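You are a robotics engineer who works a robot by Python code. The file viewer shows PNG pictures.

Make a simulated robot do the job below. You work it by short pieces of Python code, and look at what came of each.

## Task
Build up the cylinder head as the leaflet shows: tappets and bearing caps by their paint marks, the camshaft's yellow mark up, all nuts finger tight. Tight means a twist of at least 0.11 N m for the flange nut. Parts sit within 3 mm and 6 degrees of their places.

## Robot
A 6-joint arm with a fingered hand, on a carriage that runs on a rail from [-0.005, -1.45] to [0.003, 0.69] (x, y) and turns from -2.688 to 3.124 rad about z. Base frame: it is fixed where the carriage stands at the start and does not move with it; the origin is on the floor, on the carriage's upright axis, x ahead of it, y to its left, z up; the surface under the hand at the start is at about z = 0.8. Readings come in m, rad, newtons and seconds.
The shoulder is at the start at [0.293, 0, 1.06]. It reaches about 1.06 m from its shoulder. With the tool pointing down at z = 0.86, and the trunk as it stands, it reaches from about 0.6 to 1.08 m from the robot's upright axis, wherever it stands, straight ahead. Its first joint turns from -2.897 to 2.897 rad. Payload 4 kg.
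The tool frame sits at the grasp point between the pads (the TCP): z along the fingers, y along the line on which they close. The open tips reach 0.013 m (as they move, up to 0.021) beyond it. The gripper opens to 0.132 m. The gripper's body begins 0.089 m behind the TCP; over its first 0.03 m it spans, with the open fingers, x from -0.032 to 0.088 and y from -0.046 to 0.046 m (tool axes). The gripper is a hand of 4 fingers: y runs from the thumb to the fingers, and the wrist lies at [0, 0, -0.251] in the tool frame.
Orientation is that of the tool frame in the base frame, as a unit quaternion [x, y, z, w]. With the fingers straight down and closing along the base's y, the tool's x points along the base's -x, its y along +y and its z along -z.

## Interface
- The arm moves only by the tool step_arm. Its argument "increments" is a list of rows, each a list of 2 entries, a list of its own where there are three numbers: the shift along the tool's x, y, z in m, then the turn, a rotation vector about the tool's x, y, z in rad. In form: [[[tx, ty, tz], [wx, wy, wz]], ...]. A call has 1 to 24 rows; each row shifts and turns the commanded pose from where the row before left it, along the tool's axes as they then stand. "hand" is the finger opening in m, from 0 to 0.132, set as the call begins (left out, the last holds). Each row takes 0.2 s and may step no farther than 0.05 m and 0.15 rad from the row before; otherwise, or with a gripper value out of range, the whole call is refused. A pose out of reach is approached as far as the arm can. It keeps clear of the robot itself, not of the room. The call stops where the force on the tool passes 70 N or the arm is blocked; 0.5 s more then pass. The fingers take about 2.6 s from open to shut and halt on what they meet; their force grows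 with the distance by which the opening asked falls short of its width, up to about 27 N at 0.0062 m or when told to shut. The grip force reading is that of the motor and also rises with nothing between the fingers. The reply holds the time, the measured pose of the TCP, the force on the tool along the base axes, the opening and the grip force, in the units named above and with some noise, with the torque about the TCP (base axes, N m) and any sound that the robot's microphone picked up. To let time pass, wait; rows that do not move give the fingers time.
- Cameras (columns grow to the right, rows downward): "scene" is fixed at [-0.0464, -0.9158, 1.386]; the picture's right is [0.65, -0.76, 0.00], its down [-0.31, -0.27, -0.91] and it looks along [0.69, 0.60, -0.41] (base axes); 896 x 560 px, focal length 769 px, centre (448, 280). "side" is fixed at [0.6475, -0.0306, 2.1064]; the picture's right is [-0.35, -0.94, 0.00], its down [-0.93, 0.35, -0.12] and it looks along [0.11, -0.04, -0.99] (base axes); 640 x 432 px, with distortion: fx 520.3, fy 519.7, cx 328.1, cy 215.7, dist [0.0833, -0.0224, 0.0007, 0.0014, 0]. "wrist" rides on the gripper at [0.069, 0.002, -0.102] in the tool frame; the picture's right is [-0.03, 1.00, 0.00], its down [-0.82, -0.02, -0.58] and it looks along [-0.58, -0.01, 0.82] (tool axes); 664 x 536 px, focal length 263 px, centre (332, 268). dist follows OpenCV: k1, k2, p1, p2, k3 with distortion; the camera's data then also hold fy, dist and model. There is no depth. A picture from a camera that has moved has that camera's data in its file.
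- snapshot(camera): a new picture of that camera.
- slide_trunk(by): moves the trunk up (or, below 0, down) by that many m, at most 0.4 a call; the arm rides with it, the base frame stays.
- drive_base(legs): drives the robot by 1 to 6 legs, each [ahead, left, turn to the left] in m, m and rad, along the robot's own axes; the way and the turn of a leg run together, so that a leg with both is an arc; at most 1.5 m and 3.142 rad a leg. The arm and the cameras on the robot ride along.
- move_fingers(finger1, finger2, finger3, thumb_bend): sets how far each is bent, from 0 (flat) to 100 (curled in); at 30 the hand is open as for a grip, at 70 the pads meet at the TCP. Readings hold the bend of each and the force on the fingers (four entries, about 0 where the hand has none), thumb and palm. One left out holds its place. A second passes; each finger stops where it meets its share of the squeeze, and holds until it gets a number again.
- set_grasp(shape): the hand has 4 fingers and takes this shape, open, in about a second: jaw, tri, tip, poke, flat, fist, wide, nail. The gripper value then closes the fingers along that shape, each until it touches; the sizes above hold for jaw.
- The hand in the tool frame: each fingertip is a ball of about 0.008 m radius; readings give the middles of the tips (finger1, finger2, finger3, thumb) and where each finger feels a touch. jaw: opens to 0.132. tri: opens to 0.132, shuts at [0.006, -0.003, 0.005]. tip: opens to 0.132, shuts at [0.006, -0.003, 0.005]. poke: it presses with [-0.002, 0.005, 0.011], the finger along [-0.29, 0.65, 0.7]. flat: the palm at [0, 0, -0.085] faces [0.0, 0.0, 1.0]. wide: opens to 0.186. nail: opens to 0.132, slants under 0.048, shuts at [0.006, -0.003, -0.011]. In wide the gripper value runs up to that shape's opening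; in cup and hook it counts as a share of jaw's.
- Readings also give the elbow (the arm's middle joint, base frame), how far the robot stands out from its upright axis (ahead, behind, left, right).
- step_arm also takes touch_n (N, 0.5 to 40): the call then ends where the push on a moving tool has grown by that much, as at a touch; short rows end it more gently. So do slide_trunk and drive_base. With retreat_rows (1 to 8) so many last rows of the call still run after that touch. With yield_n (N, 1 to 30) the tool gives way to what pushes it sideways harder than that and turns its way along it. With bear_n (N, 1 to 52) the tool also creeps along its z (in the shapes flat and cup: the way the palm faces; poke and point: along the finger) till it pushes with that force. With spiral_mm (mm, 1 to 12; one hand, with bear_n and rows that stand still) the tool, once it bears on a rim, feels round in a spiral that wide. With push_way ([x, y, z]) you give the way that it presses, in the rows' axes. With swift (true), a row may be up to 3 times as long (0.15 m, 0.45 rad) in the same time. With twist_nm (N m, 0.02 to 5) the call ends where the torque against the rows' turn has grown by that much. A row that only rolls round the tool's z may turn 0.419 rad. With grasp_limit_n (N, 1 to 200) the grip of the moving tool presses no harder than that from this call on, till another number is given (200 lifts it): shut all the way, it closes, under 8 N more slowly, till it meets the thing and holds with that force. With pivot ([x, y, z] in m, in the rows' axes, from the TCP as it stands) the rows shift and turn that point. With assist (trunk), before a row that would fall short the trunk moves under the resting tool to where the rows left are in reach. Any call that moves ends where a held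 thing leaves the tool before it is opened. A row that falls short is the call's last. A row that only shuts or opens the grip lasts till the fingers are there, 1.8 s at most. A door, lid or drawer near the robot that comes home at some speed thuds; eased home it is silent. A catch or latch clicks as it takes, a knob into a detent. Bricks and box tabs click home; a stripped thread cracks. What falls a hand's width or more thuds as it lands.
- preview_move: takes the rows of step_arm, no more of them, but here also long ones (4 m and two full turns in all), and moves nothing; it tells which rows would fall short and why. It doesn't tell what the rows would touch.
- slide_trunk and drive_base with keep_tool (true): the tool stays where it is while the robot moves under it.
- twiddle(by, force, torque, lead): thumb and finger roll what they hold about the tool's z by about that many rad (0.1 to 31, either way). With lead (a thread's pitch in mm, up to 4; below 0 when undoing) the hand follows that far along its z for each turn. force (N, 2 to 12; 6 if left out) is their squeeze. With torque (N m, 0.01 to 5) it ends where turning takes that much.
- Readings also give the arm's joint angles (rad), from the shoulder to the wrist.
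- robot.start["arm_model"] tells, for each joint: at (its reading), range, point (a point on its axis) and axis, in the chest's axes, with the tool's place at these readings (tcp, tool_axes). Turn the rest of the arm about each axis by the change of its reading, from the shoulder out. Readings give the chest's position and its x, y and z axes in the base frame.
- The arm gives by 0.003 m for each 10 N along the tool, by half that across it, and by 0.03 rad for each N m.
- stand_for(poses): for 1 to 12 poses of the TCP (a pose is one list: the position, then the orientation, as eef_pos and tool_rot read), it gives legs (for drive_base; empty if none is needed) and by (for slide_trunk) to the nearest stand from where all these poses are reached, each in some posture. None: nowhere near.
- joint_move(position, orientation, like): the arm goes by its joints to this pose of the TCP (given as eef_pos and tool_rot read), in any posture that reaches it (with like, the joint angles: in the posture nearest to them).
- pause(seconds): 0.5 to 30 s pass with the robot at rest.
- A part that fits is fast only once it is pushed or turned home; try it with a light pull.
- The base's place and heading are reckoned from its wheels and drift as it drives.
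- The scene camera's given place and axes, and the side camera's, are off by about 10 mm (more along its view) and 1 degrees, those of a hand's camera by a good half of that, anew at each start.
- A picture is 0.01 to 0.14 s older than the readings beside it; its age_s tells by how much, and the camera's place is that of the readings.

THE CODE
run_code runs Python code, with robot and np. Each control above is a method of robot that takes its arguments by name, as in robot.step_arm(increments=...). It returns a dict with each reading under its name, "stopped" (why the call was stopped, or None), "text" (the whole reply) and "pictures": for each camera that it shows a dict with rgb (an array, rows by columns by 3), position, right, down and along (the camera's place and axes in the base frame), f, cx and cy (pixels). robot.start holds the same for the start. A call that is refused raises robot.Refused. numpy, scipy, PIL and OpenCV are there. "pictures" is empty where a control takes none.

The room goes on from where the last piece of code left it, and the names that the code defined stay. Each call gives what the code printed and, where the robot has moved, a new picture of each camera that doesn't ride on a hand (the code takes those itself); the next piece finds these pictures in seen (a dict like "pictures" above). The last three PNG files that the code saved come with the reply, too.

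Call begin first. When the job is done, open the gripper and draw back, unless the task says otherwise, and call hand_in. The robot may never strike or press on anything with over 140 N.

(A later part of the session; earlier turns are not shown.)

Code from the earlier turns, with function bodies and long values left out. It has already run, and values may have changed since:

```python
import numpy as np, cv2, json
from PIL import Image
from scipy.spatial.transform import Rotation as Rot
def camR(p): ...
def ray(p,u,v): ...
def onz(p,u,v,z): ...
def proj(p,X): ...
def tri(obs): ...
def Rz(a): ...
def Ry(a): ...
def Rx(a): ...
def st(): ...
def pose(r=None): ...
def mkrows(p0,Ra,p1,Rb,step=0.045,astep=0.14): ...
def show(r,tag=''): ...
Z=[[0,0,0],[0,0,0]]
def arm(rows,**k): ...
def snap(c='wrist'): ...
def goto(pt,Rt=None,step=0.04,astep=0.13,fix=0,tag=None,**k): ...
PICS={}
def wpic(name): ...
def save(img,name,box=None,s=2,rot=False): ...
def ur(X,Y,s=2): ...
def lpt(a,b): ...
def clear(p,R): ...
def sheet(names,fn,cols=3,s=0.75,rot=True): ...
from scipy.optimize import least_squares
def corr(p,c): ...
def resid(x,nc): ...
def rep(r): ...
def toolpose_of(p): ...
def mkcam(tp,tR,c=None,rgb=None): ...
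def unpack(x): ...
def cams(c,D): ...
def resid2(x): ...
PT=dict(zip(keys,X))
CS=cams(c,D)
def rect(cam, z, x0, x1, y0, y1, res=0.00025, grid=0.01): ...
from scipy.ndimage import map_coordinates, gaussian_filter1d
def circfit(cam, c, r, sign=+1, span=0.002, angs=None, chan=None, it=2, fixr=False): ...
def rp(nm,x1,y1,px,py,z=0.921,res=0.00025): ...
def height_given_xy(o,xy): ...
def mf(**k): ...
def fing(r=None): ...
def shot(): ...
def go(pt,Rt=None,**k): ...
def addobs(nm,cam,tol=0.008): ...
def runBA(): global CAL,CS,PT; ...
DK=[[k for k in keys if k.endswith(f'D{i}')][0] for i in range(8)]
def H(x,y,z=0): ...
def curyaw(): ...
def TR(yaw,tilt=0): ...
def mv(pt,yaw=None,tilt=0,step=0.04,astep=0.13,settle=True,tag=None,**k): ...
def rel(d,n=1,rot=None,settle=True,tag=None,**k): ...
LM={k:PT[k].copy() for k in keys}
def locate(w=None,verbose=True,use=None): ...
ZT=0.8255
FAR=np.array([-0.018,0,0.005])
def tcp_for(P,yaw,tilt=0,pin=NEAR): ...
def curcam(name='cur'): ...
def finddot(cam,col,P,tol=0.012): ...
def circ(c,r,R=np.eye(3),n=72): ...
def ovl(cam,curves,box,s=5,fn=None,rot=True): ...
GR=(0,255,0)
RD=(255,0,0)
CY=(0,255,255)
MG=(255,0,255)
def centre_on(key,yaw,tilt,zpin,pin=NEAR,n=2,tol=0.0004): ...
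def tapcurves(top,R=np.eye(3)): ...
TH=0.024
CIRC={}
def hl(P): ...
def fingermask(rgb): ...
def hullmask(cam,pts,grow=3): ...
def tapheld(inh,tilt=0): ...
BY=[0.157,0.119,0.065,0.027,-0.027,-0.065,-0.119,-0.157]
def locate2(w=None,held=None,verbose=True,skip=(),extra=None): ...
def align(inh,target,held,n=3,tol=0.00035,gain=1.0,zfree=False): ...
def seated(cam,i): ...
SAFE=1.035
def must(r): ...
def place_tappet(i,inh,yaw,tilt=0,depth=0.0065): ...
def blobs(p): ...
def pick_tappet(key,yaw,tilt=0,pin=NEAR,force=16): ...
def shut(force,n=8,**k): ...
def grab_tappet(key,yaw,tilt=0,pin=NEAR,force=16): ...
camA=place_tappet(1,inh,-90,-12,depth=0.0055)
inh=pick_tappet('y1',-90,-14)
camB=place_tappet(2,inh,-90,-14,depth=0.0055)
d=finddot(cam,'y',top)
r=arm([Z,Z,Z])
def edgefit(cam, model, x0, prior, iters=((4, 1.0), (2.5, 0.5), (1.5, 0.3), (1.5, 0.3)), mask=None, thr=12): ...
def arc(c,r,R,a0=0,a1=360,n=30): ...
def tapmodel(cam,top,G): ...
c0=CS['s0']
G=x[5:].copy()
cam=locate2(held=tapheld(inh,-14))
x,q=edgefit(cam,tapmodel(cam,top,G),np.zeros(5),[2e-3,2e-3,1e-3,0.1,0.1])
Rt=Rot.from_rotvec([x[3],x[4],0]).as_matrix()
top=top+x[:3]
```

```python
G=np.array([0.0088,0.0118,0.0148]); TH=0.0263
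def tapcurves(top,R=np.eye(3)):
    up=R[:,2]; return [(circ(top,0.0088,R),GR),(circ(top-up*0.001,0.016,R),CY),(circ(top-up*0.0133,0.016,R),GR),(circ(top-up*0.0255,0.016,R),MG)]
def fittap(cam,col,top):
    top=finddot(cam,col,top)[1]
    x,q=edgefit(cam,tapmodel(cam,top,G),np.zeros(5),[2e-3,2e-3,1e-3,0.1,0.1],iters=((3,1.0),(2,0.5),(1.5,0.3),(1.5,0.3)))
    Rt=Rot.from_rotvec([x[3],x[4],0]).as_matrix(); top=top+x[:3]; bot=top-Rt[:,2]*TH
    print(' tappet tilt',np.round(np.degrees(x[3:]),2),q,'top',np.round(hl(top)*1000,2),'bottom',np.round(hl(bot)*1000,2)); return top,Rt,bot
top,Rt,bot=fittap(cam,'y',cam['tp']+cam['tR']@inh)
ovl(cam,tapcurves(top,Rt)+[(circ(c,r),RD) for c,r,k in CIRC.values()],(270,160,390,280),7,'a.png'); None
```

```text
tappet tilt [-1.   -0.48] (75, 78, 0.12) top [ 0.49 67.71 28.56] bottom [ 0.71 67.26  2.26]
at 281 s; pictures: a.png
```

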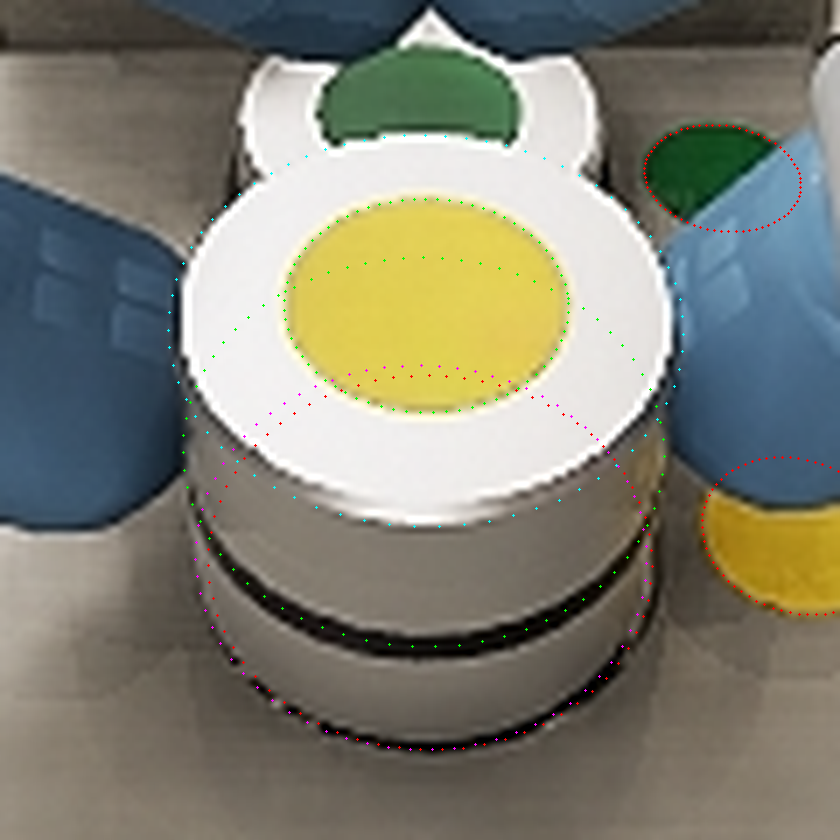

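```python
inh=cam['tR'].T@(H(0.00047,0.0669,0.0278)-cam['tp']); print(inh*1000)
held=tapheld(inh,-14)
cam=align(inh,H(0,BY[2],TH+0.0015),held,n=2,tol=0.0005)
r=rel([0,0,-0.0045],n=3,touch_n=8,tag='a')
cam=locate2(held=held); print(hl(cam['tp']+cam['tR']@inh)*1000)
if not r['stopped']:
    r=rel([0,0,-0.004],n=3,touch_n=8,tag='b')
    cam=locate2(held=held); print(hl(cam['tp']+cam['tR']@inh)*1000); fing()
top,Rt,bot=fittap(cam,'y',cam['tp']+cam['tR']@inh)
ovl(cam,tapcurves(top,Rt)+[(circ(c,r),RD) for c,r,k in CIRC.values()],(270,160,390,280),5,'a.png'); None
```

```text
[16.8446  0.819  -1.1186]
 align err mm [-0.48 -1.9   0.  ] n 107 tilt [-14.12  -0.2    0.02]
 align err mm [0.51 1.36 0.46] n 109 tilt [-14.15  -0.12  -0.01]
 align err mm [ 0.43 -0.23  0.4 ] n 97 tilt [-14.15  -0.19   0.01]
a t 282.9 p [ 0.6675 -0.1338  0.9462] rpy [  0.14 -14.14 -89.77] F [0.3, 0.6, -0.7] T [0.02, -0.01, -0.01] w 0.0195 g 15.8 stop None
 loc2 n 101 of 146 med 0.24 d [ 0.4074  0.5505 -0.2357 -0.2107  0.0137  0.6498] tp [ 0.669  -0.1338  0.9461]
[-0.0466 65.353  23.7059]
b t 284.3 p [ 0.668  -0.1351  0.9445] rpy [  0.05 -14.06 -89.76] F [1.3, 1.0, -1.6] T [-0.02, 0.04, -0.01] w 0.0197 g 16.0 stop stopped in row 4: the force on the tool changed by as much as was asked; the commanded pose now lies on the row's line, as far along as the tool got
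 loc2 n 109 of 148 med 0.25 d [ 0.2547  0.479  -0.8406 -0.1886 -0.0996  0.1591] tp [ 0.6689 -0.1342  0.944 ]
[-0.1269 65.0094 21.6384]
 w 0.0197 g 16.0 tip bend [62.0, 72.0, 71.0, 62.0] tips [[18.2, 21.1, 4.0], [-17.9, 4.5, 4.4], [-17.5, -4.5, 4.2], [17.5, -19.5, 3.8]] ff [14.1, 0.0, 0.0, 0.0, 14.1, 0.0]
 tappet tilt [-0.44 -0.8 ] (77, 78, 0.12) top [-0.26 65.82 22.58] bottom [ 0.11 65.63 -3.72]
at 284 s; pictures: scene, side, a.png
```

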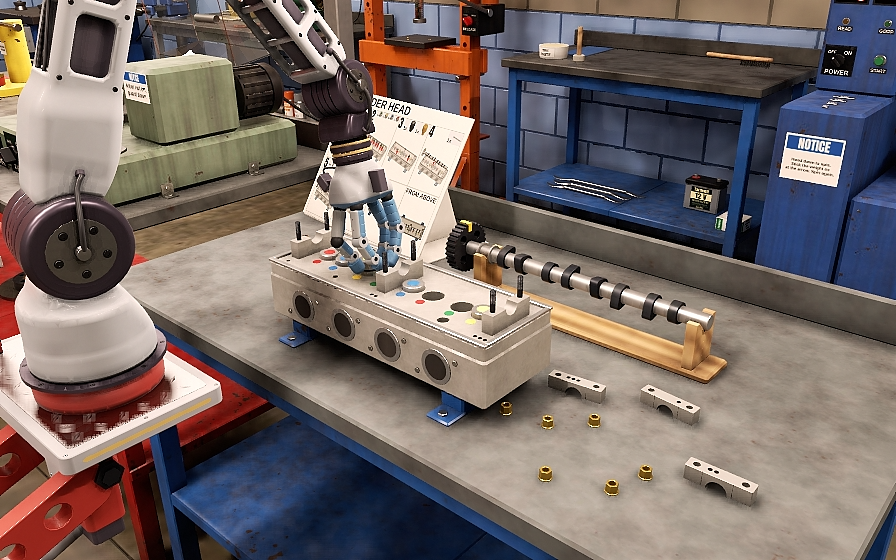

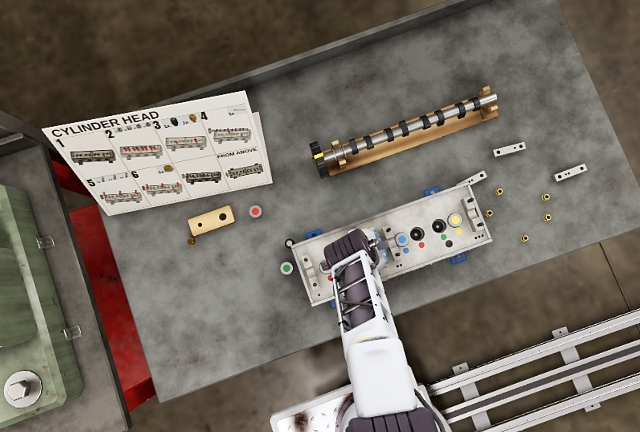

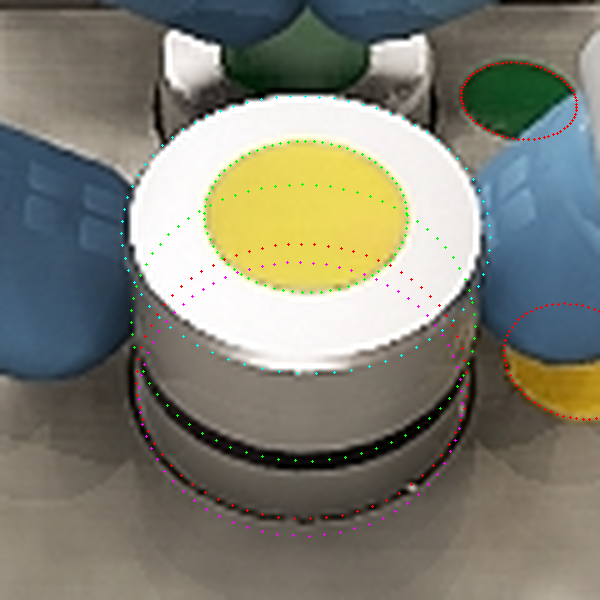

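```python
r=rel([0,0,-0.0035],n=4,touch_n=14,tag='c'); r=arm([Z,Z,Z]); print(r['mean force'],r.get('touch'))
cam=locate2(held=held); print(hl(cam['tp']+cam['tR']@inh)*1000); fing()
top,Rt,bot=fittap(cam,'y',cam['tp']+cam['tR']@inh)
```

```text
c t 285.7 p [ 0.6684 -0.1341  0.9405] rpy [  0.14 -14.14 -89.77] F [-0.1, -0.3, -1.0] T [0.02, 0.02, 0.02] w 0.0193 g 16.3 stop None
[-0.01, 0.13, -0.77] [[0.0187, 0.0165, 0.004], None, None, [0.0178, -0.014, 0.0045]]
 loc2 n 114 of 145 med 0.25 d [-0.2315  0.079  -0.3802 -0.1866 -0.0598  0.5301] tp [ 0.6689 -0.1346  0.9399]
[-0.1482 64.5809 17.5118]
 w 0.019 g 16.2 tip bend [62.0, 72.0, 71.0, 62.0] tips [[18.8, 21.4, 4.1], [-17.9, 4.5, 4.4], [-17.5, -4.5, 4.2], [17.5, -19.5, 3.8]] ff [13.9, 0.0, 0.0, 0.1, 14.0, 0.0]
 tappet tilt [-0.51  0.08] (71, 77, 0.12) top [ 0.29 65.36 18.31] bottom [ 0.26 65.12 -7.99]
at 286 s; pictures: scene, side
```

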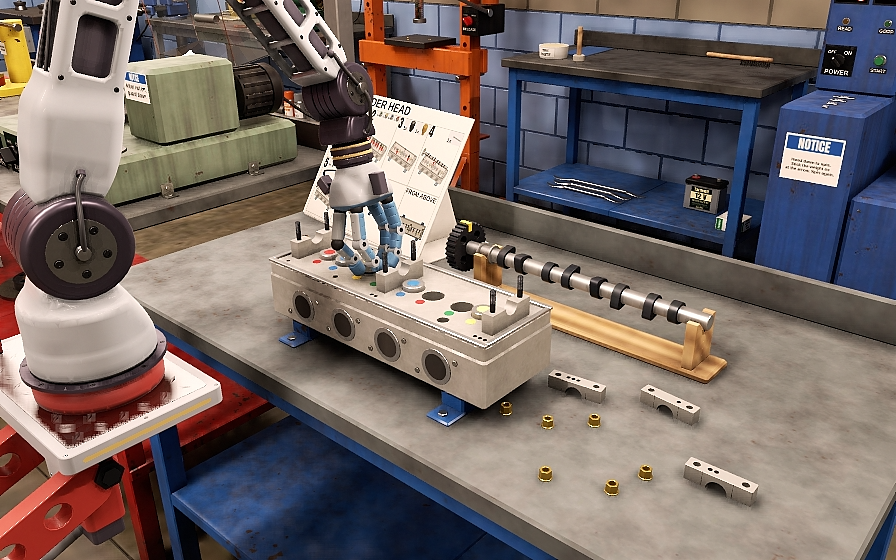

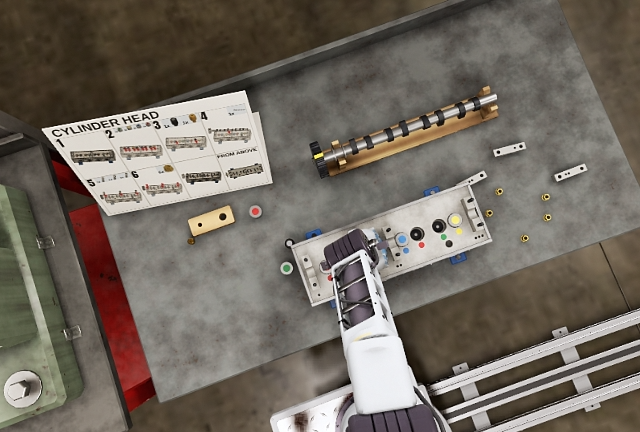

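```python
def release_tappet(i):
    arm([Z,Z],hand=0.044); must(rel([0,0,0.03],n=3,touch_n=5)); rel([0,0,0.04],n=1)
    CIRC.pop(f'bore{i}',None); cam=locate2(verbose=False); seated(cam,i); return cam
camA=release_tappet(2)
def place_tappet(i,inh,yaw,tilt=0,ztop=0.0175):
    held=tapheld(inh,tilt); p,R=pose()
    must(rel([0,0,SAFE-p[2]],n=int((SAFE-p[2])/0.035)+1,settle=False))
    must(mv(tcp_for(H(0,BY[i],0.115),yaw,tilt,inh),yaw,tilt))
    align(inh,H(0,BY[i],0.115),held,n=1,tol=0.001)
    must(rel([0,0,-0.03],n=1)); must(rel([0,0,-0.085+TH+0.010],n=4,touch_n=4))
    cam=align(inh,H(0,BY[i],TH+0.006),held,n=1)
    cam=align(inh,H(0,BY[i],TH+0.001),held,n=2,tol=0.0005)
    top=cam['tp']+cam['tR']@inh; d=finddot(cam,DK[i][0],top); print(' in-hand shift',None if d is None else np.round((d[1]-top)*1000,2))
    if d is None or d[0]>0.0008: raise RuntimeError('tappet moved in the hand')
    r=rel([0,0,-0.003],n=2,touch_n=12)
    cam=align(inh,H(0,BY[i],TH),held,n=1,tol=0.0005,zfree=True,gain=0.7); top=cam['tp']+cam['tR']@inh
    r=rel([0,0,ztop-hl(top)[2]],n=5,touch_n=13,tag='ins')
    cam=locate2(held=held,verbose=False); top=cam['tp']+cam['tR']@inh; print(' top',hl(top)*1000); fing()
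    PICS['ins']=cam
    if r['stopped'] or hl(top)[2]>ztop+0.002: raise RuntimeError('not in')
    return release_tappet(i)
inh=pick_tappet('r2',-100,0)
camB=place_tappet(5,inh,-90)
Image.fromarray(np.hstack([ovl(c_,[],(200,100,460,330),2) for c_ in (camA,camB)])).save('a.png')
```

```text
bore 2 top over deck [ 0.04 65.    7.19] dot [17.6 17.7]
 err mm [-1.3659 -0.7602  1.7814] dot [17.4 17.5] n 2
 err mm [-0.1772 -0.8417 -1.5588] dot [17.4 17.6] n 1
 err mm [ 1.3652 -0.0277 -1.1292] dot [17.5 17.5] n 2
 err mm [-0.1782 -0.0112  0.0585] dot [17.5 17.6] n 2
 in hand [17.8706  0.2252 -1.0619] after lift (np.float64(0.02), array([17.6, 17.7])) [14.0, 0.1, 0.0, 0.0, 14.0, 0.0]
 align err mm [ 1.12  1.85 -0.77] n 83 tilt [ 0.24  0.43 -0.07]
 align err mm [ 0.34 -0.66 -0.43] n 74 tilt [ 0.02  0.5  -0.  ]
 align err mm [ 0.82 -0.48 -4.76] n 37 tilt [ 0.    0.54 -0.01]
 align err mm [0.13 0.27 0.54] n 35 tilt [0.02 0.52 0.  ]
 align err mm [ 0.15  0.26 -4.44] n 37 tilt [0.02 0.52 0.  ]
 align err mm [-0.3   0.04  0.44] n 43 tilt [ 0.01  0.55 -0.01]
 in-hand shift [ 0.22 -0.07  0.  ]
 align err mm [-0.27  0.04  1.49] n 45 tilt [ 0.01  0.49 -0.03]
ins t 314.3 p [ 0.6685 -0.2659  0.9359] rpy [ -0.49  -0.   -90.32] F [0.2, 0.1, -0.6] T [0.01, -0.02, -0.01] w 0.0171 g 15.6 stop None
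 top [ -0.0133 -64.8742  17.5837]
 w 0.0171 g 15.6 tip bend [62.0, 72.0, 71.0, 62.0] tips [[18.4, 21.5, 4.6], [-17.6, 4.0, 5.3], [-17.7, -6.2, 4.4], [18.1, -20.2, 5.3]] ff [14.2, 0.0, 0.0, 0.0, 14.2, 0.0]
bore 5 top over deck [ -0.35 -64.97   7.45] dot [17.4 17.7]
at 319 s; pictures: scene, side, a.png
```

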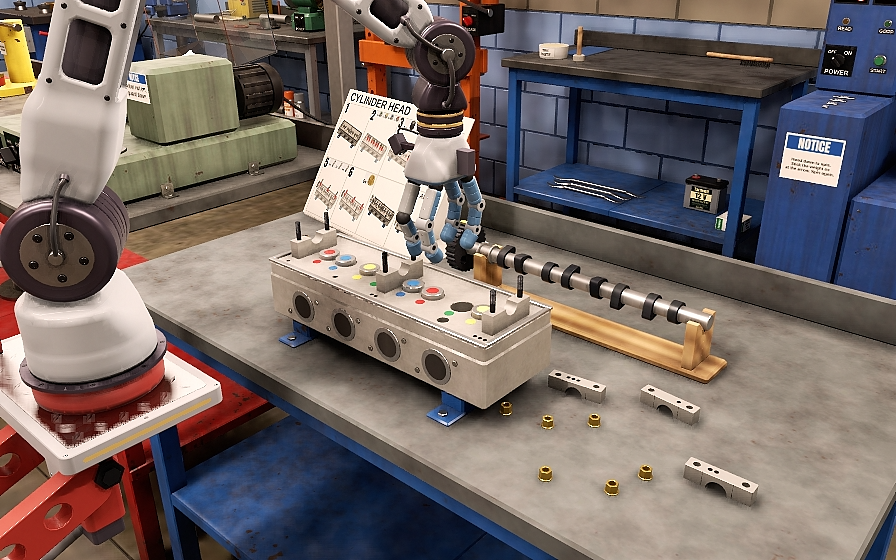

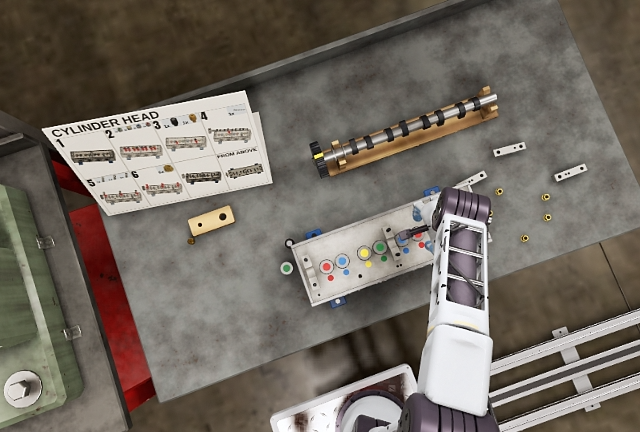

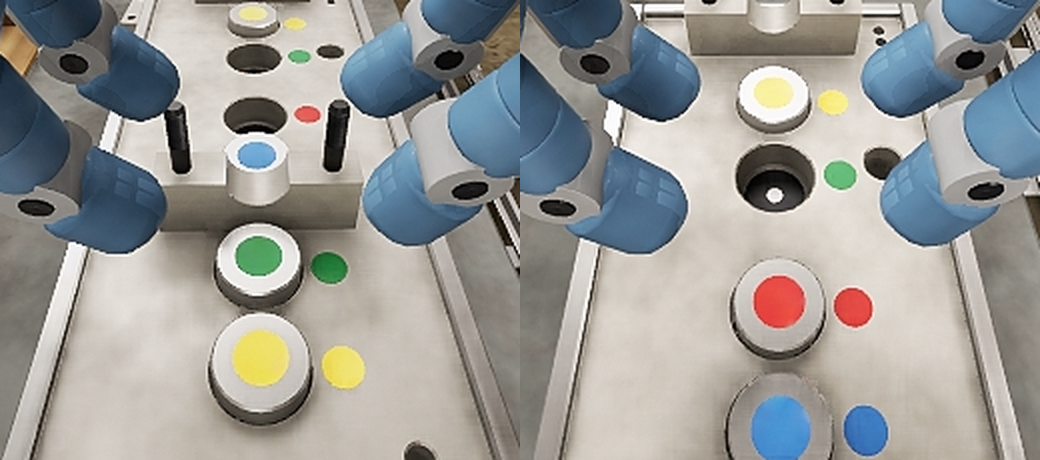

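```python
p,R=pose(); must(rel([0,0,SAFE-p[2]],n=2,settle=False))
must(mv([0.74,0.16,SAFE],-90,hand=0.10)); must(mv([0.74,0.15,0.88],-90)); V1=locate(); 
must(mv([0.81,0.11,0.90],-130)); V2=locate()
must(mv([0.80,0.24,0.87],-20,hand=0.09)); V3=curcam()
must(mv([0.83,0.29,0.88],-90)); V4=curcam()
box=(190,120,480,400)
Image.fromarray(np.vstack([np.hstack([ovl(c_,[],box,2) for c_ in cc]) for cc in ((V1,V2),(V3,V4))])).save('a.png')
```

```text
loc ['g2'] d [-0.0968 -0.2727  0.3    -0.1714  0.0734  0.0107] res 0.04 tp [0.7408 0.1496 0.8762]
 loc ['g2'] d [ 0.1545 -0.2976  0.0198 -0.106  -0.044   0.1756] res 0.04 tp [0.8114 0.1117 0.902 ]
at 331 s; pictures: scene, side, a.png
```

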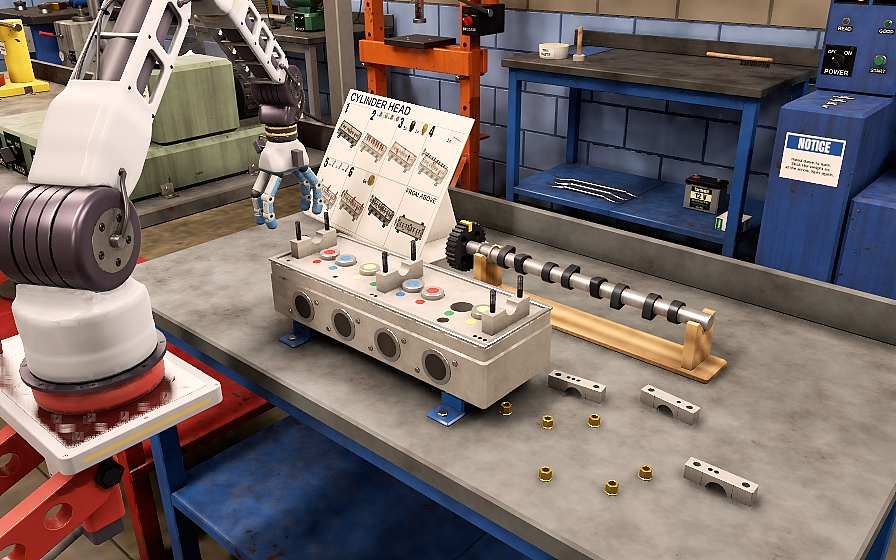

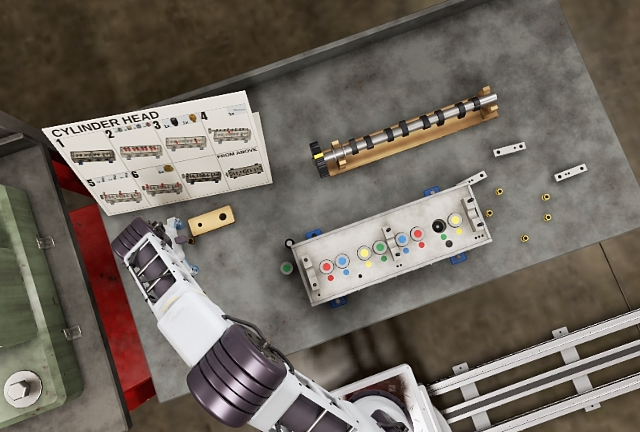

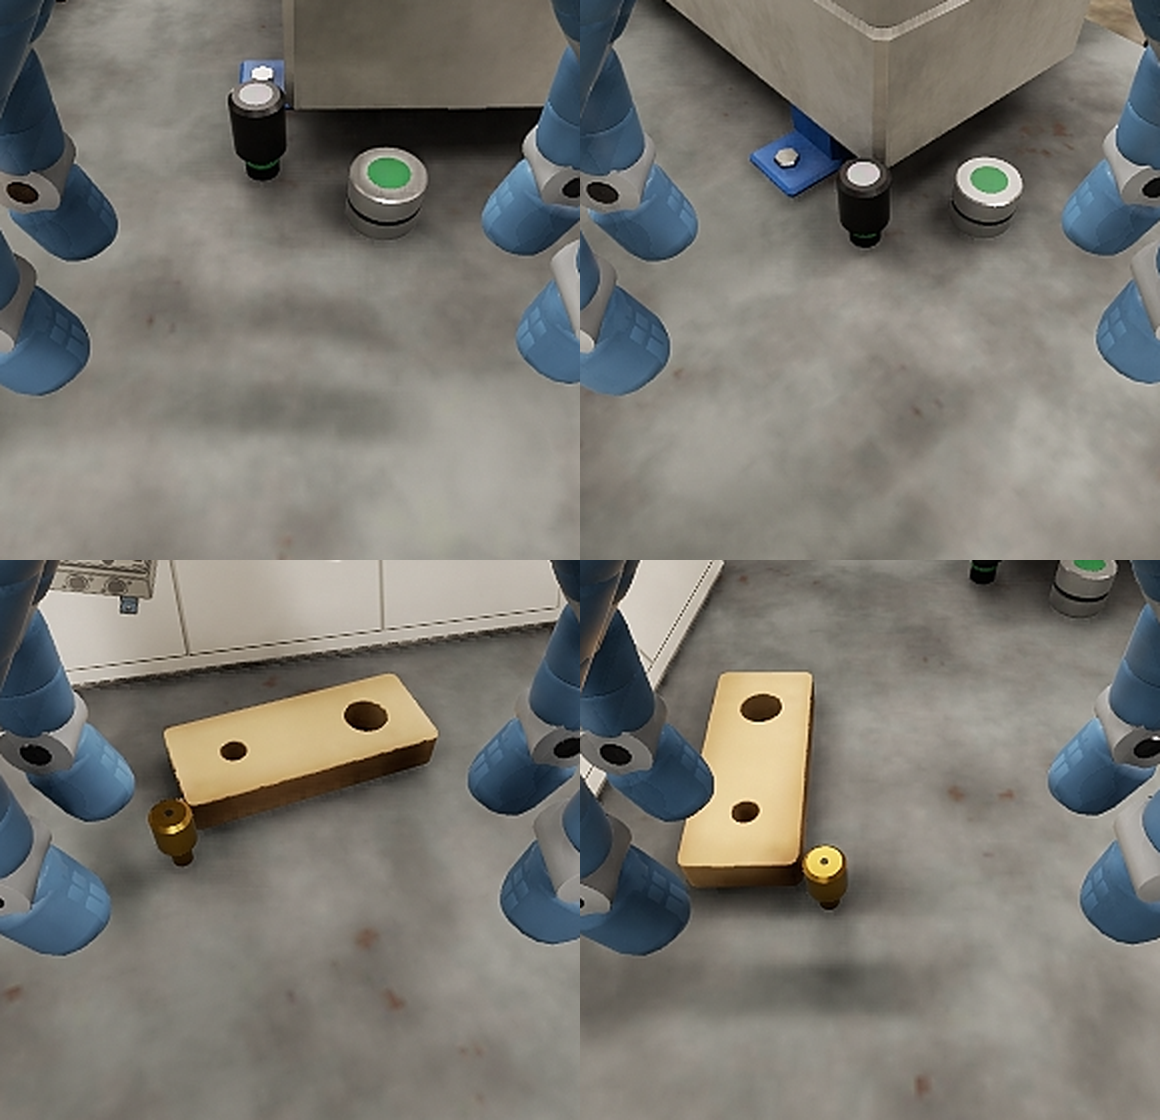

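```python
def ub(cam,X,Y,box,s): return (cam,box[2]-(X+0.5)/s,box[3]-(Y+0.5)/s)
bk=tri([ub(V1,255,94,box,2),ub(V2,863-580,174,box,2),(CS['s2'],560-916/3.5,450-335/3.5)]); print('black top',bk)
print('wall corner bottom',tri([ub(V1,295,109,box,2),ub(V2,887-580,168,box,2)]))
br=tri([ub(V3,169,813-560,box,2),ub(V4,825-580,861-560,box,2)]); print('brass top',br)
h1=tri([ub(V3,233,750-560,box,2),ub(V4,745-580,811-560,box,2)]);h2=tri([ub(V3,365,715-560,box,2),ub(V4,760-580,707-560,box,2)]); print('holes',h1,h2)
for X,Y in ((720,672),(813,672),(800,866),(678,866)): print(onz(*ub(V4,X-580,Y-560,box,2),h1[2]))
def around(cam,P,w,h):
    u,v=proj(cam,P)[0].astype(int); return (u-w,v-h,u+w,v+h)
def cyl(top,prof): return [(circ(np.array(top)-[0,0,dz],r,n=50),col) for dz,r,col in prof]
pb=[(0.002,0.012,GR),(bk[2]-0.7992-0.016,0.012,GR),(bk[2]-0.7992,0.008,RD)]
pr=[(0.001,0.008,GR),(br[2]-0.7992-0.012,0.008,GR),(br[2]-0.7992,0.004,RD)]
Image.fromarray(np.hstack([ovl(V1,cyl(bk,pb),around(V1,bk-[0,0,0.022],22,32),9),ovl(V2,cyl(bk,pb),around(V2,bk-[0,0,0.022],22,32),9),ovl(V3,cyl(br,pr),around(V3,br-[0,0,0.015],22,32),9),ovl(V4,cyl(br,pr),around(V4,br-[0,0,0.015],22,32),9)])).save('a.png')
```

```text
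black top [0.7572 0.0406 0.8439]
wall corner bottom [0.7404 0.0377 0.8339]
brass top [0.8475 0.2684 0.8298]
holes [0.8808 0.2367 0.8163] [0.8811 0.1768 0.816 ]
[0.903  0.1519 0.8163]
[0.8578 0.1523 0.8163]
[0.8578 0.2622 0.8163]
[0.9024 0.2614 0.8163]
at 331 s; pictures: a.png
```

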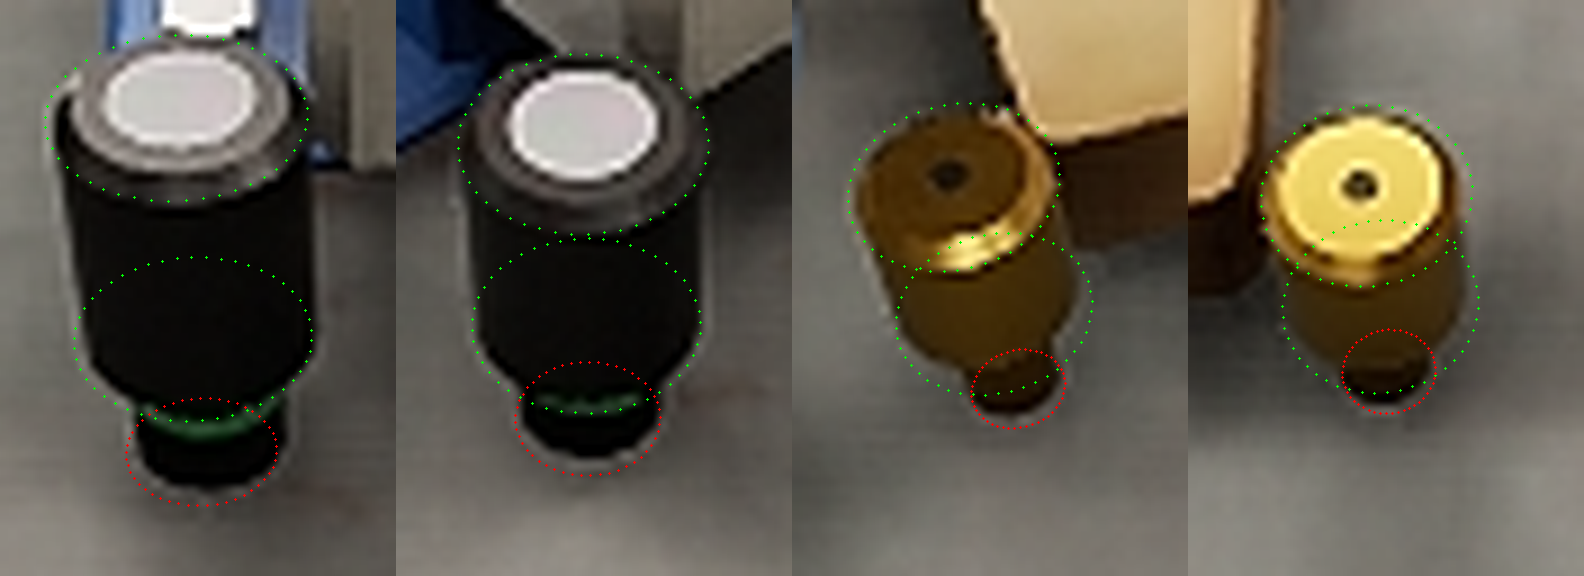

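```python
P=LM['g2']; yw,tl=-85,-4
must(mv([0.78,0.18,0.90],yw,tl,hand=0.044))
must(mv(tcp_for([P[0],P[1]+0.03,0.86],yw,tl,FAR),yw,tl,step=0.02))
must(mv(tcp_for([P[0],P[1],0.85],yw,tl,FAR),yw,tl,touch_n=3,tag='over'))
centre_on('g2',yw,tl,0.845,FAR,n=1,tol=0.001)
must(rel([0,0,0.8193-0.845],n=4,touch_n=3))
cam0=centre_on('g2',yw,tl,0.8193,FAR,n=1,tol=0.0008)
shut(16); fing(); z0=cam0['tp'][2]
must(rel([0,0.004,0.012],n=2,touch_n=4)); must(rel([0.02,0.11,0.005],n=4)); fing()
r=rel([0,0,-0.022],n=8,touch_n=3,tag='down'); cam=curcam()
print(cam['tp'][2]-z0)
save(cam,'a.png',box=(200,150,460,380),s=2,rot=True)
```

```text
over t 335.8 p [0.7019 0.0884 0.8545] rpy [ -0.27  -4.12 -84.8 ] F [-0.5, -0.1, -0.8] T [0.0, 0.02, 0.02] w 0.0433 g 0.1 stop None
 err mm [-0.9587 -1.9368 -5.7993] dot [15.7 16.2] n 1
 err mm [-0.8902 -0.1662 -0.1362] dot [16.  16.5] n 1
 err mm [-1.4355  0.6563 -0.2206] dot [16.  16.6] n 1
 err mm [-0.1697 -0.805  -0.3119] dot [16.  16.8] n 1
 w 0.01 g 15.9 tip bend [72.0, 63.0, 62.0, 71.0] tips [[18.0, 5.4, 4.2], [-18.5, 20.1, 5.1], [-18.4, -21.4, 4.9], [17.6, -3.9, 4.7]] ff [0.1, 13.9, 14.0, 0.1, 0.1, 0.0]
 w 0.01 g 16.2 tip bend [72.0, 63.0, 62.0, 71.0] tips [[18.0, 5.4, 4.2], [-18.5, 20.1, 5.1], [-18.4, -21.4, 4.9], [17.6, -3.9, 4.7]] ff [0.1, 13.9, 13.8, 0.0, 0.0, 0.1]
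down t 349.0 p [0.7203 0.201  0.8215] rpy [ -0.35  -4.2  -84.96] F [-0.1, 0.1, 0.8] T [-0.02, -0.01, 0.02] w 0.0101 g 16.0 stop stopped in row 9: the force on the tool changed by as much as was asked; the commanded pose now lies on the row's line, as far along as the tool got
-0.0018352199545357273
at 349 s; pictures: scene, side, a.png
```

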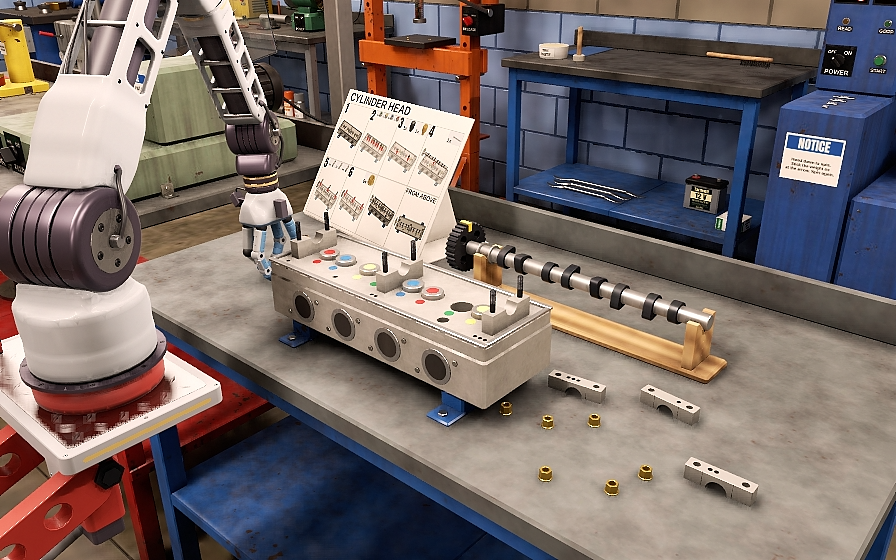

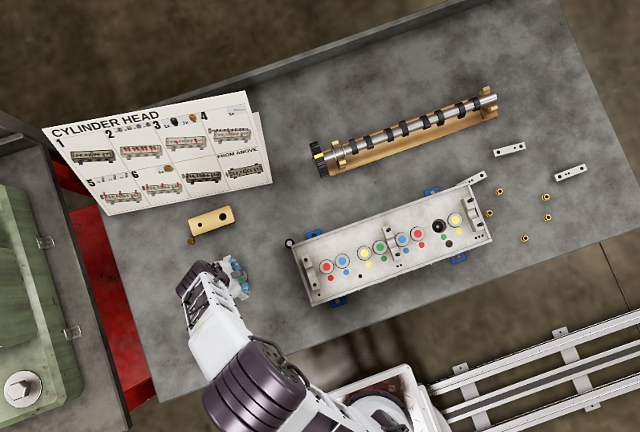

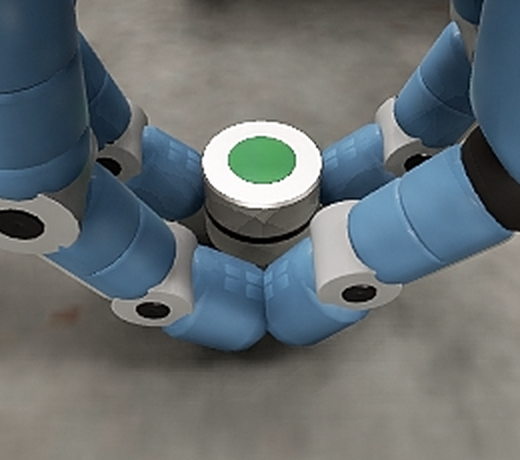

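```python
arm([Z,Z],hand=0.046); must(rel([0,0,0.045],n=3))
cam=curcam(); d=finddot(cam,'g',np.array([0.7187,0.183,ZT])); print(d); LM['g2']=d[1]
P=LM['g2']; must(mv(tcp_for([P[0],P[1],0.86],-90,-14),-90,-14)); must(mv(tcp_for([P[0],P[1],0.845],-90,-14),-90,-14,touch_n=4))
inh=grab_tappet('g2',-90,-14)
cam=curcam(); top,Rt,bot=fittap(cam,'g',cam['tp']+cam['tR']@inh); print(cam['tR'].T@(top-cam['tp'])*1000)
camB=place_tappet(6,inh,-90,-14,ztop=0.018)
save(camB,'a.png',box=(200,100,460,330),s=2,rot=True)
```

```text
(np.float64(0.003298492121143992), array([0.7219, 0.1822, 0.8255]), (16.456937789916992, 16.65861701965332), (331.0871121718377, 248.12291169451075))
 err mm [ 1.5966  0.5761 -0.1632] dot [16.7 16.9] n 1
 err mm [-0.7292 -0.9009  0.022 ] dot [17.  17.1] n 1
 err mm [-1.0175  0.3048 -0.8968] dot [16.6 16.9] n 1
 err mm [-0.9934  0.4508  0.0991] dot [16.7 17.1] n 1
 in hand [16.4735 -0.7607 -1.1228] after lift (np.float64(0.06), array([17. , 17.1])) [14.8, 0.1, 0.1, 0.1, 14.8, 0.1]
 tappet tilt [0.14 0.35] (72, 77, 0.13) top [ 50.84 365.33 -62.91] bottom [ 50.68 365.39 -89.21]
[17.0233 -0.6492 -2.0174]
 align err mm [ 1.19 -1.63 -0.06] n 65 tilt [-14.02  -0.22   0.03]
 align err mm [-0.79  0.24  0.12] n 71 tilt [-14.16  -0.06   0.08]
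 align err mm [-0.78  0.97 -3.77] n 43 tilt [-14.16  -0.05   0.05]
 align err mm [ 0.34 -0.05 -0.08] n 52 tilt [-14.19  -0.17   0.02]
 align err mm [ 0.34 -0.06 -5.09] n 51 tilt [-14.19  -0.17   0.02]
 align err mm [ 0.42 -0.12  0.3 ] n 57 tilt [-14.14   0.02   0.02]
 in-hand shift [0.19 0.07 0.  ]
 align err mm [ 0.48 -0.12  2.47] n 59 tilt [-14.12  -0.08   0.02]
ins t 373.1 p [ 0.6697 -0.3177  0.9402] rpy [  0.09 -14.22 -90.09] F [-1.8, 0.4, -0.7] T [0.01, 0.04, 0.02] w 0.0185 g 16.2 stop None
 top [   0.1462 -118.6471   18.3756]
 w 0.0185 g 16.2 tip bend [63.0, 71.0, 71.0, 61.0] tips [[18.3, 20.0, 4.9], [-18.2, 4.3, 4.8], [-17.1, -5.5, 3.4], [18.5, -20.6, 5.1]] ff [14.3, 0.1, 0.0, 0.0, 15.1, 0.0]
bore 6 top over deck [   0.35 -119.01    7.92] dot [16.9 17. ]
at 377 s; pictures: scene, side, a.png
```

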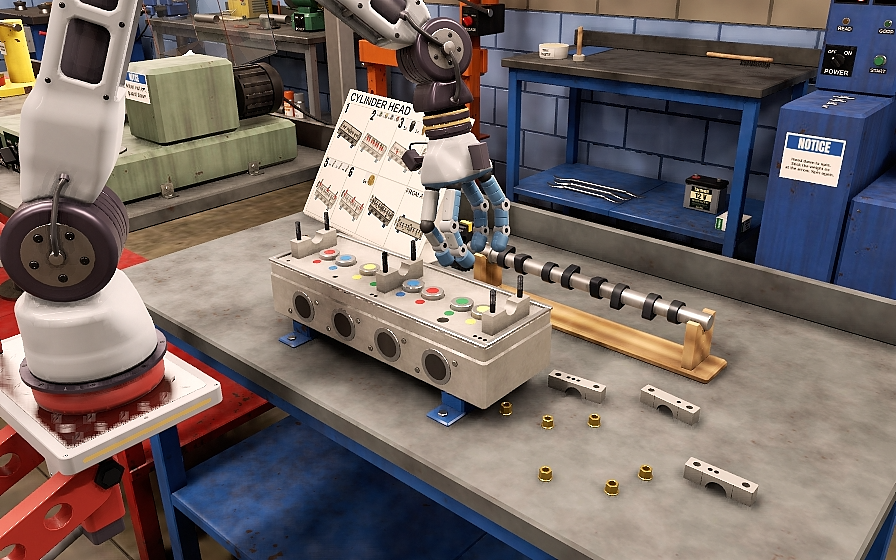

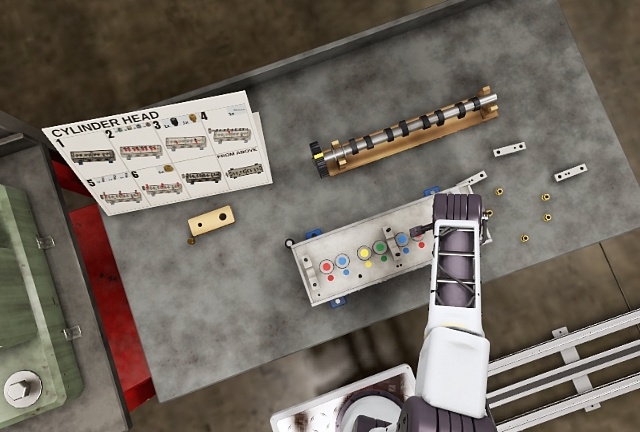

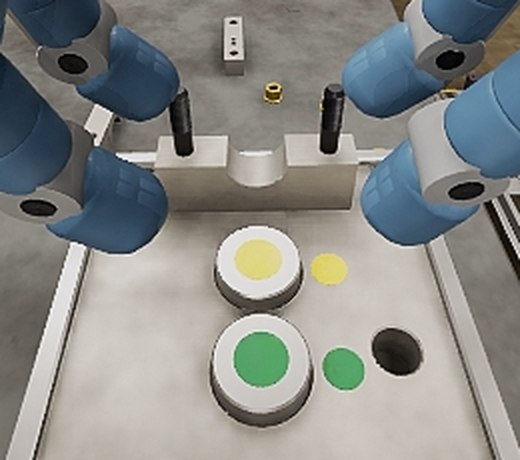

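```python
p,R=pose(); must(rel([0,0,1.02-p[2]],n=1,settle=False))
VV=[]
for y in (-0.33,-0.25,-0.17,-0.09,-0.02):
    must(mv([0.64,y,1.015],0,hand=0.13)); VV.append(locate2(verbose=False))
for i in range(8):
    o=[]
    for cam in VV:
        d=finddot(cam,DK[i][0],H(0,BY[i],0.007),tol=0.006)
        if d: o.append((cam,*d[3]))
    print(i,len(o),hl(tri(o))*1000 if len(o)>1 else None,[round(hl(height_given_xy(q,H(0,BY[i])[:2]))[2]*1000,1) for q in o])
Image.fromarray(np.hstack([ovl(c_,[],(150,60,520,300),2) for c_ in (VV[3],VV[1])])).save('a.png')
```

```text
0 3 [ -0.301  157.2507   8.1634] [np.float64(8.3), np.float64(7.9), np.float64(7.5)]
1 4 [  0.1003 119.2606   7.9568] [np.float64(8.4), np.float64(8.1), np.float64(8.2), np.float64(7.8)]
2 4 [-0.0635 65.1218  8.0031] [np.float64(8.1), np.float64(7.9), np.float64(8.0), np.float64(7.8)]
3 2 [-0.1264 26.8162  8.1549] [np.float64(7.8), np.float64(8.2)]
4 2 [ -0.1579 -26.9805   7.9544] [np.float64(7.6), np.float64(7.8)]
5 3 [ -0.4496 -65.0743   8.0085] [np.float64(7.5), np.float64(7.1), np.float64(7.5)]
6 3 [  -0.0016 -119.2507    8.1758] [np.float64(8.2), np.float64(8.3), np.float64(8.4)]
7 3 [   0.2024 -156.8217    8.3298] [np.float64(8.5), np.float64(8.4), np.float64(8.3)]
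at 385 s; pictures: scene, side, a.png
```

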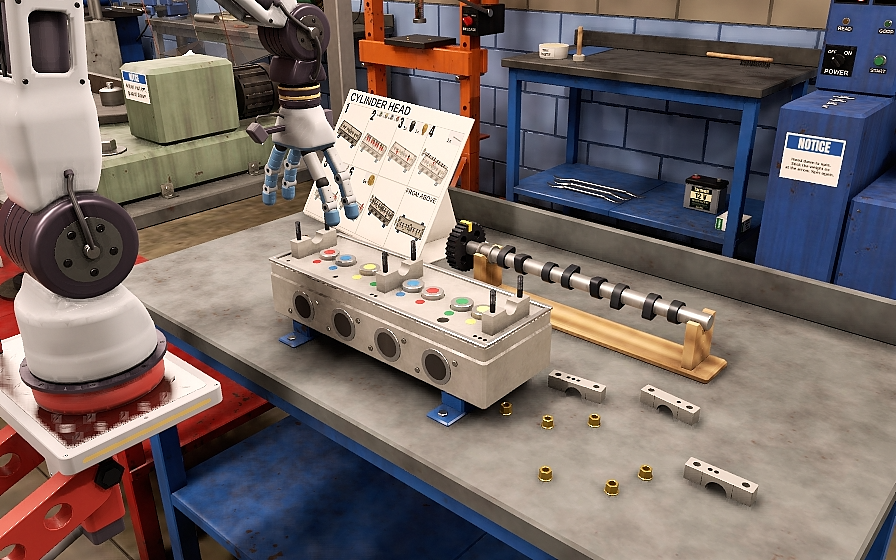

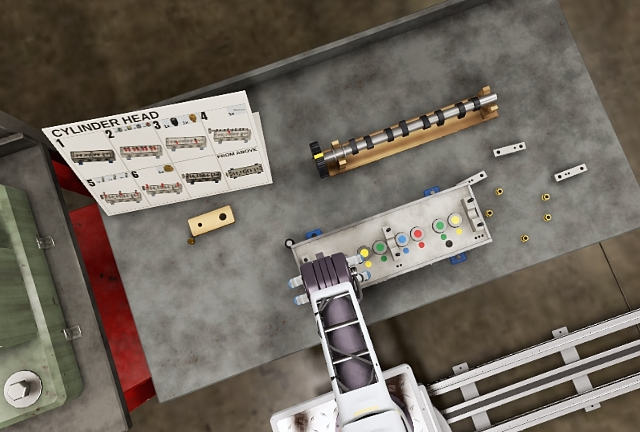

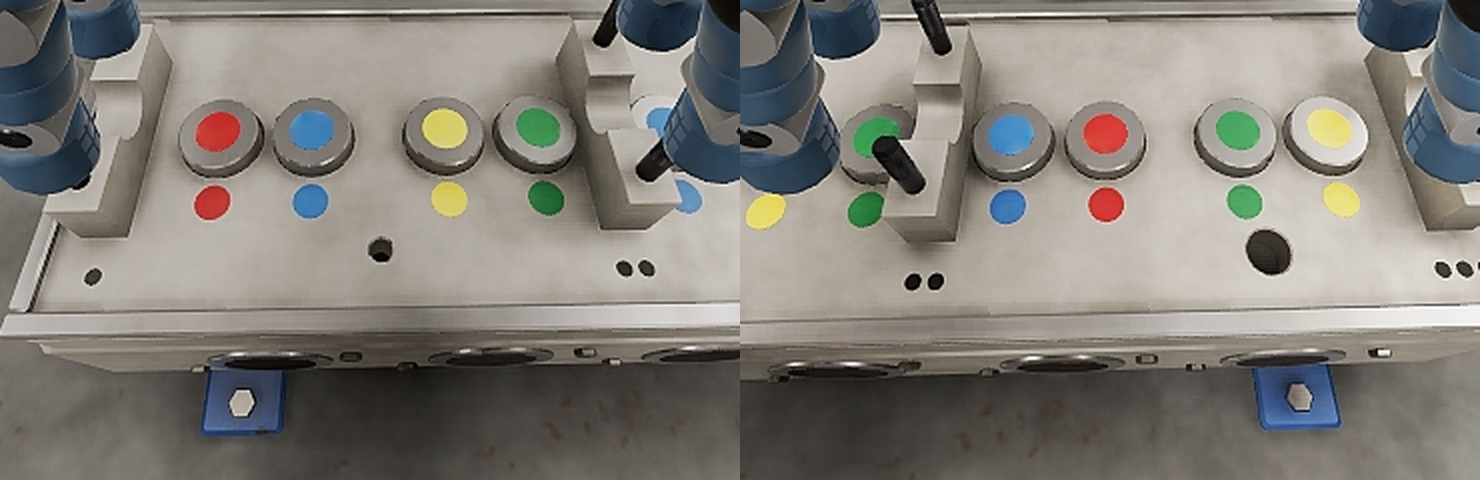

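```python
for i in range(8): CIRC[f'tap{i}']=(H(0,BY[i],0.0082),0.0088,'sat')
def fitdisc(cam,P,r,sg=-1,chan='gray',span=4,pri=(3e-3,3e-3,1e-6,5e-4)):
    g=cam['rgb'].astype(float); img=g.mean(2) if chan=='gray' else g.max(2)-g.min(2)
    x,q=edgefit(cam,lambda x:[(*arc(P+x[:3],r+x[3],np.eye(3),n=32),img,sg)],np.zeros(4),list(pri),iters=((span,1.0),(2,0.5),(1.5,0.3)))
    return P+x[:3],r+x[3],q
o=[]
for cam in (V1,V2,CS['s2'],CS['s0'],CS['s4'],CS['s3'],CS['o1']):
    c,r,q=fitdisc(cam,bk,0.007,span=2.5); print(c,r,q); 
    if q[0]>24: o.append((cam,*proj(cam,c)[0]))
bk=tri(o); print(bk)
yw,tl=-150,-5
must(mv([0.80,0.10,SAFE],yw,tl,hand=0.040))
must(mv(tcp_for(bk+[0.04,0.025,0.045],yw,tl,FAR),yw,tl))
cam=curcam(); c,r,q=fitdisc(cam,bk,0.007); print(c,r,q)
must(mv(tcp_for(bk+[0.0,0.0,0.02],yw,tl,FAR),yw,tl,touch_n=3,tag='over'))
def centre_disc(P,r,dz,pin,n=1,tol=0.0008,**k):
    for i in range(n+1):
        cam=curcam(); c,rr,q=fitdisc(cam,P,r,**k); pp=cam['tp']+cam['tR']@pin; e=c+[0,0,dz]-pp; print(' err mm',np.round(e*1000,2),round(rr*1000,2),q)
        if q[0]<18: raise RuntimeError('no disc')
        if np.linalg.norm(e)<tol or i==n: break
        rel(e)
    return cam,c
cam,c=centre_disc(bk,0.007,0.02,FAR)
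save(cam,'a.png',s=1.5,rot=True)
```

```text
[0.7568 0.0408 0.8439] 0.0069095473541992605 (32, 32, 0.11)
[0.757  0.0403 0.8439] 0.0071108099140239946 (32, 32, 0.12)
[0.7569 0.0406 0.8439] 0.007084242706595845 (23, 31, 0.13)
[0.7573 0.0406 0.8439] 0.006956573867229232 (32, 32, 0.11)
[0.7567 0.0407 0.8439] 0.006894135400138134 (32, 32, 0.12)
[0.7595 0.0402 0.8439] 0.007074254080330516 (4, 4, 0.17)
[0.757  0.0404 0.8439] 0.007092204043444219 (32, 32, 0.12)
[0.757  0.0404 0.8438]
[0.7577 0.0401 0.8438] 0.0070893341231845625 (30, 32, 0.1)
over t 393.6 p [0.7742 0.051  0.867 ] rpy [  -0.03   -4.98 -149.95] F [-0.4, -0.7, 0.6] T [0.02, 0.0, -0.01] w 0.0402 g 0.1 stop None
 err mm [-1.52 -1.81 -0.31] 7.01 (32, 32, 0.1)
 err mm [ 0.69 -1.2  -0.18] 6.98 (32, 32, 0.09)
at 394 s; pictures: scene, side, a.png
```

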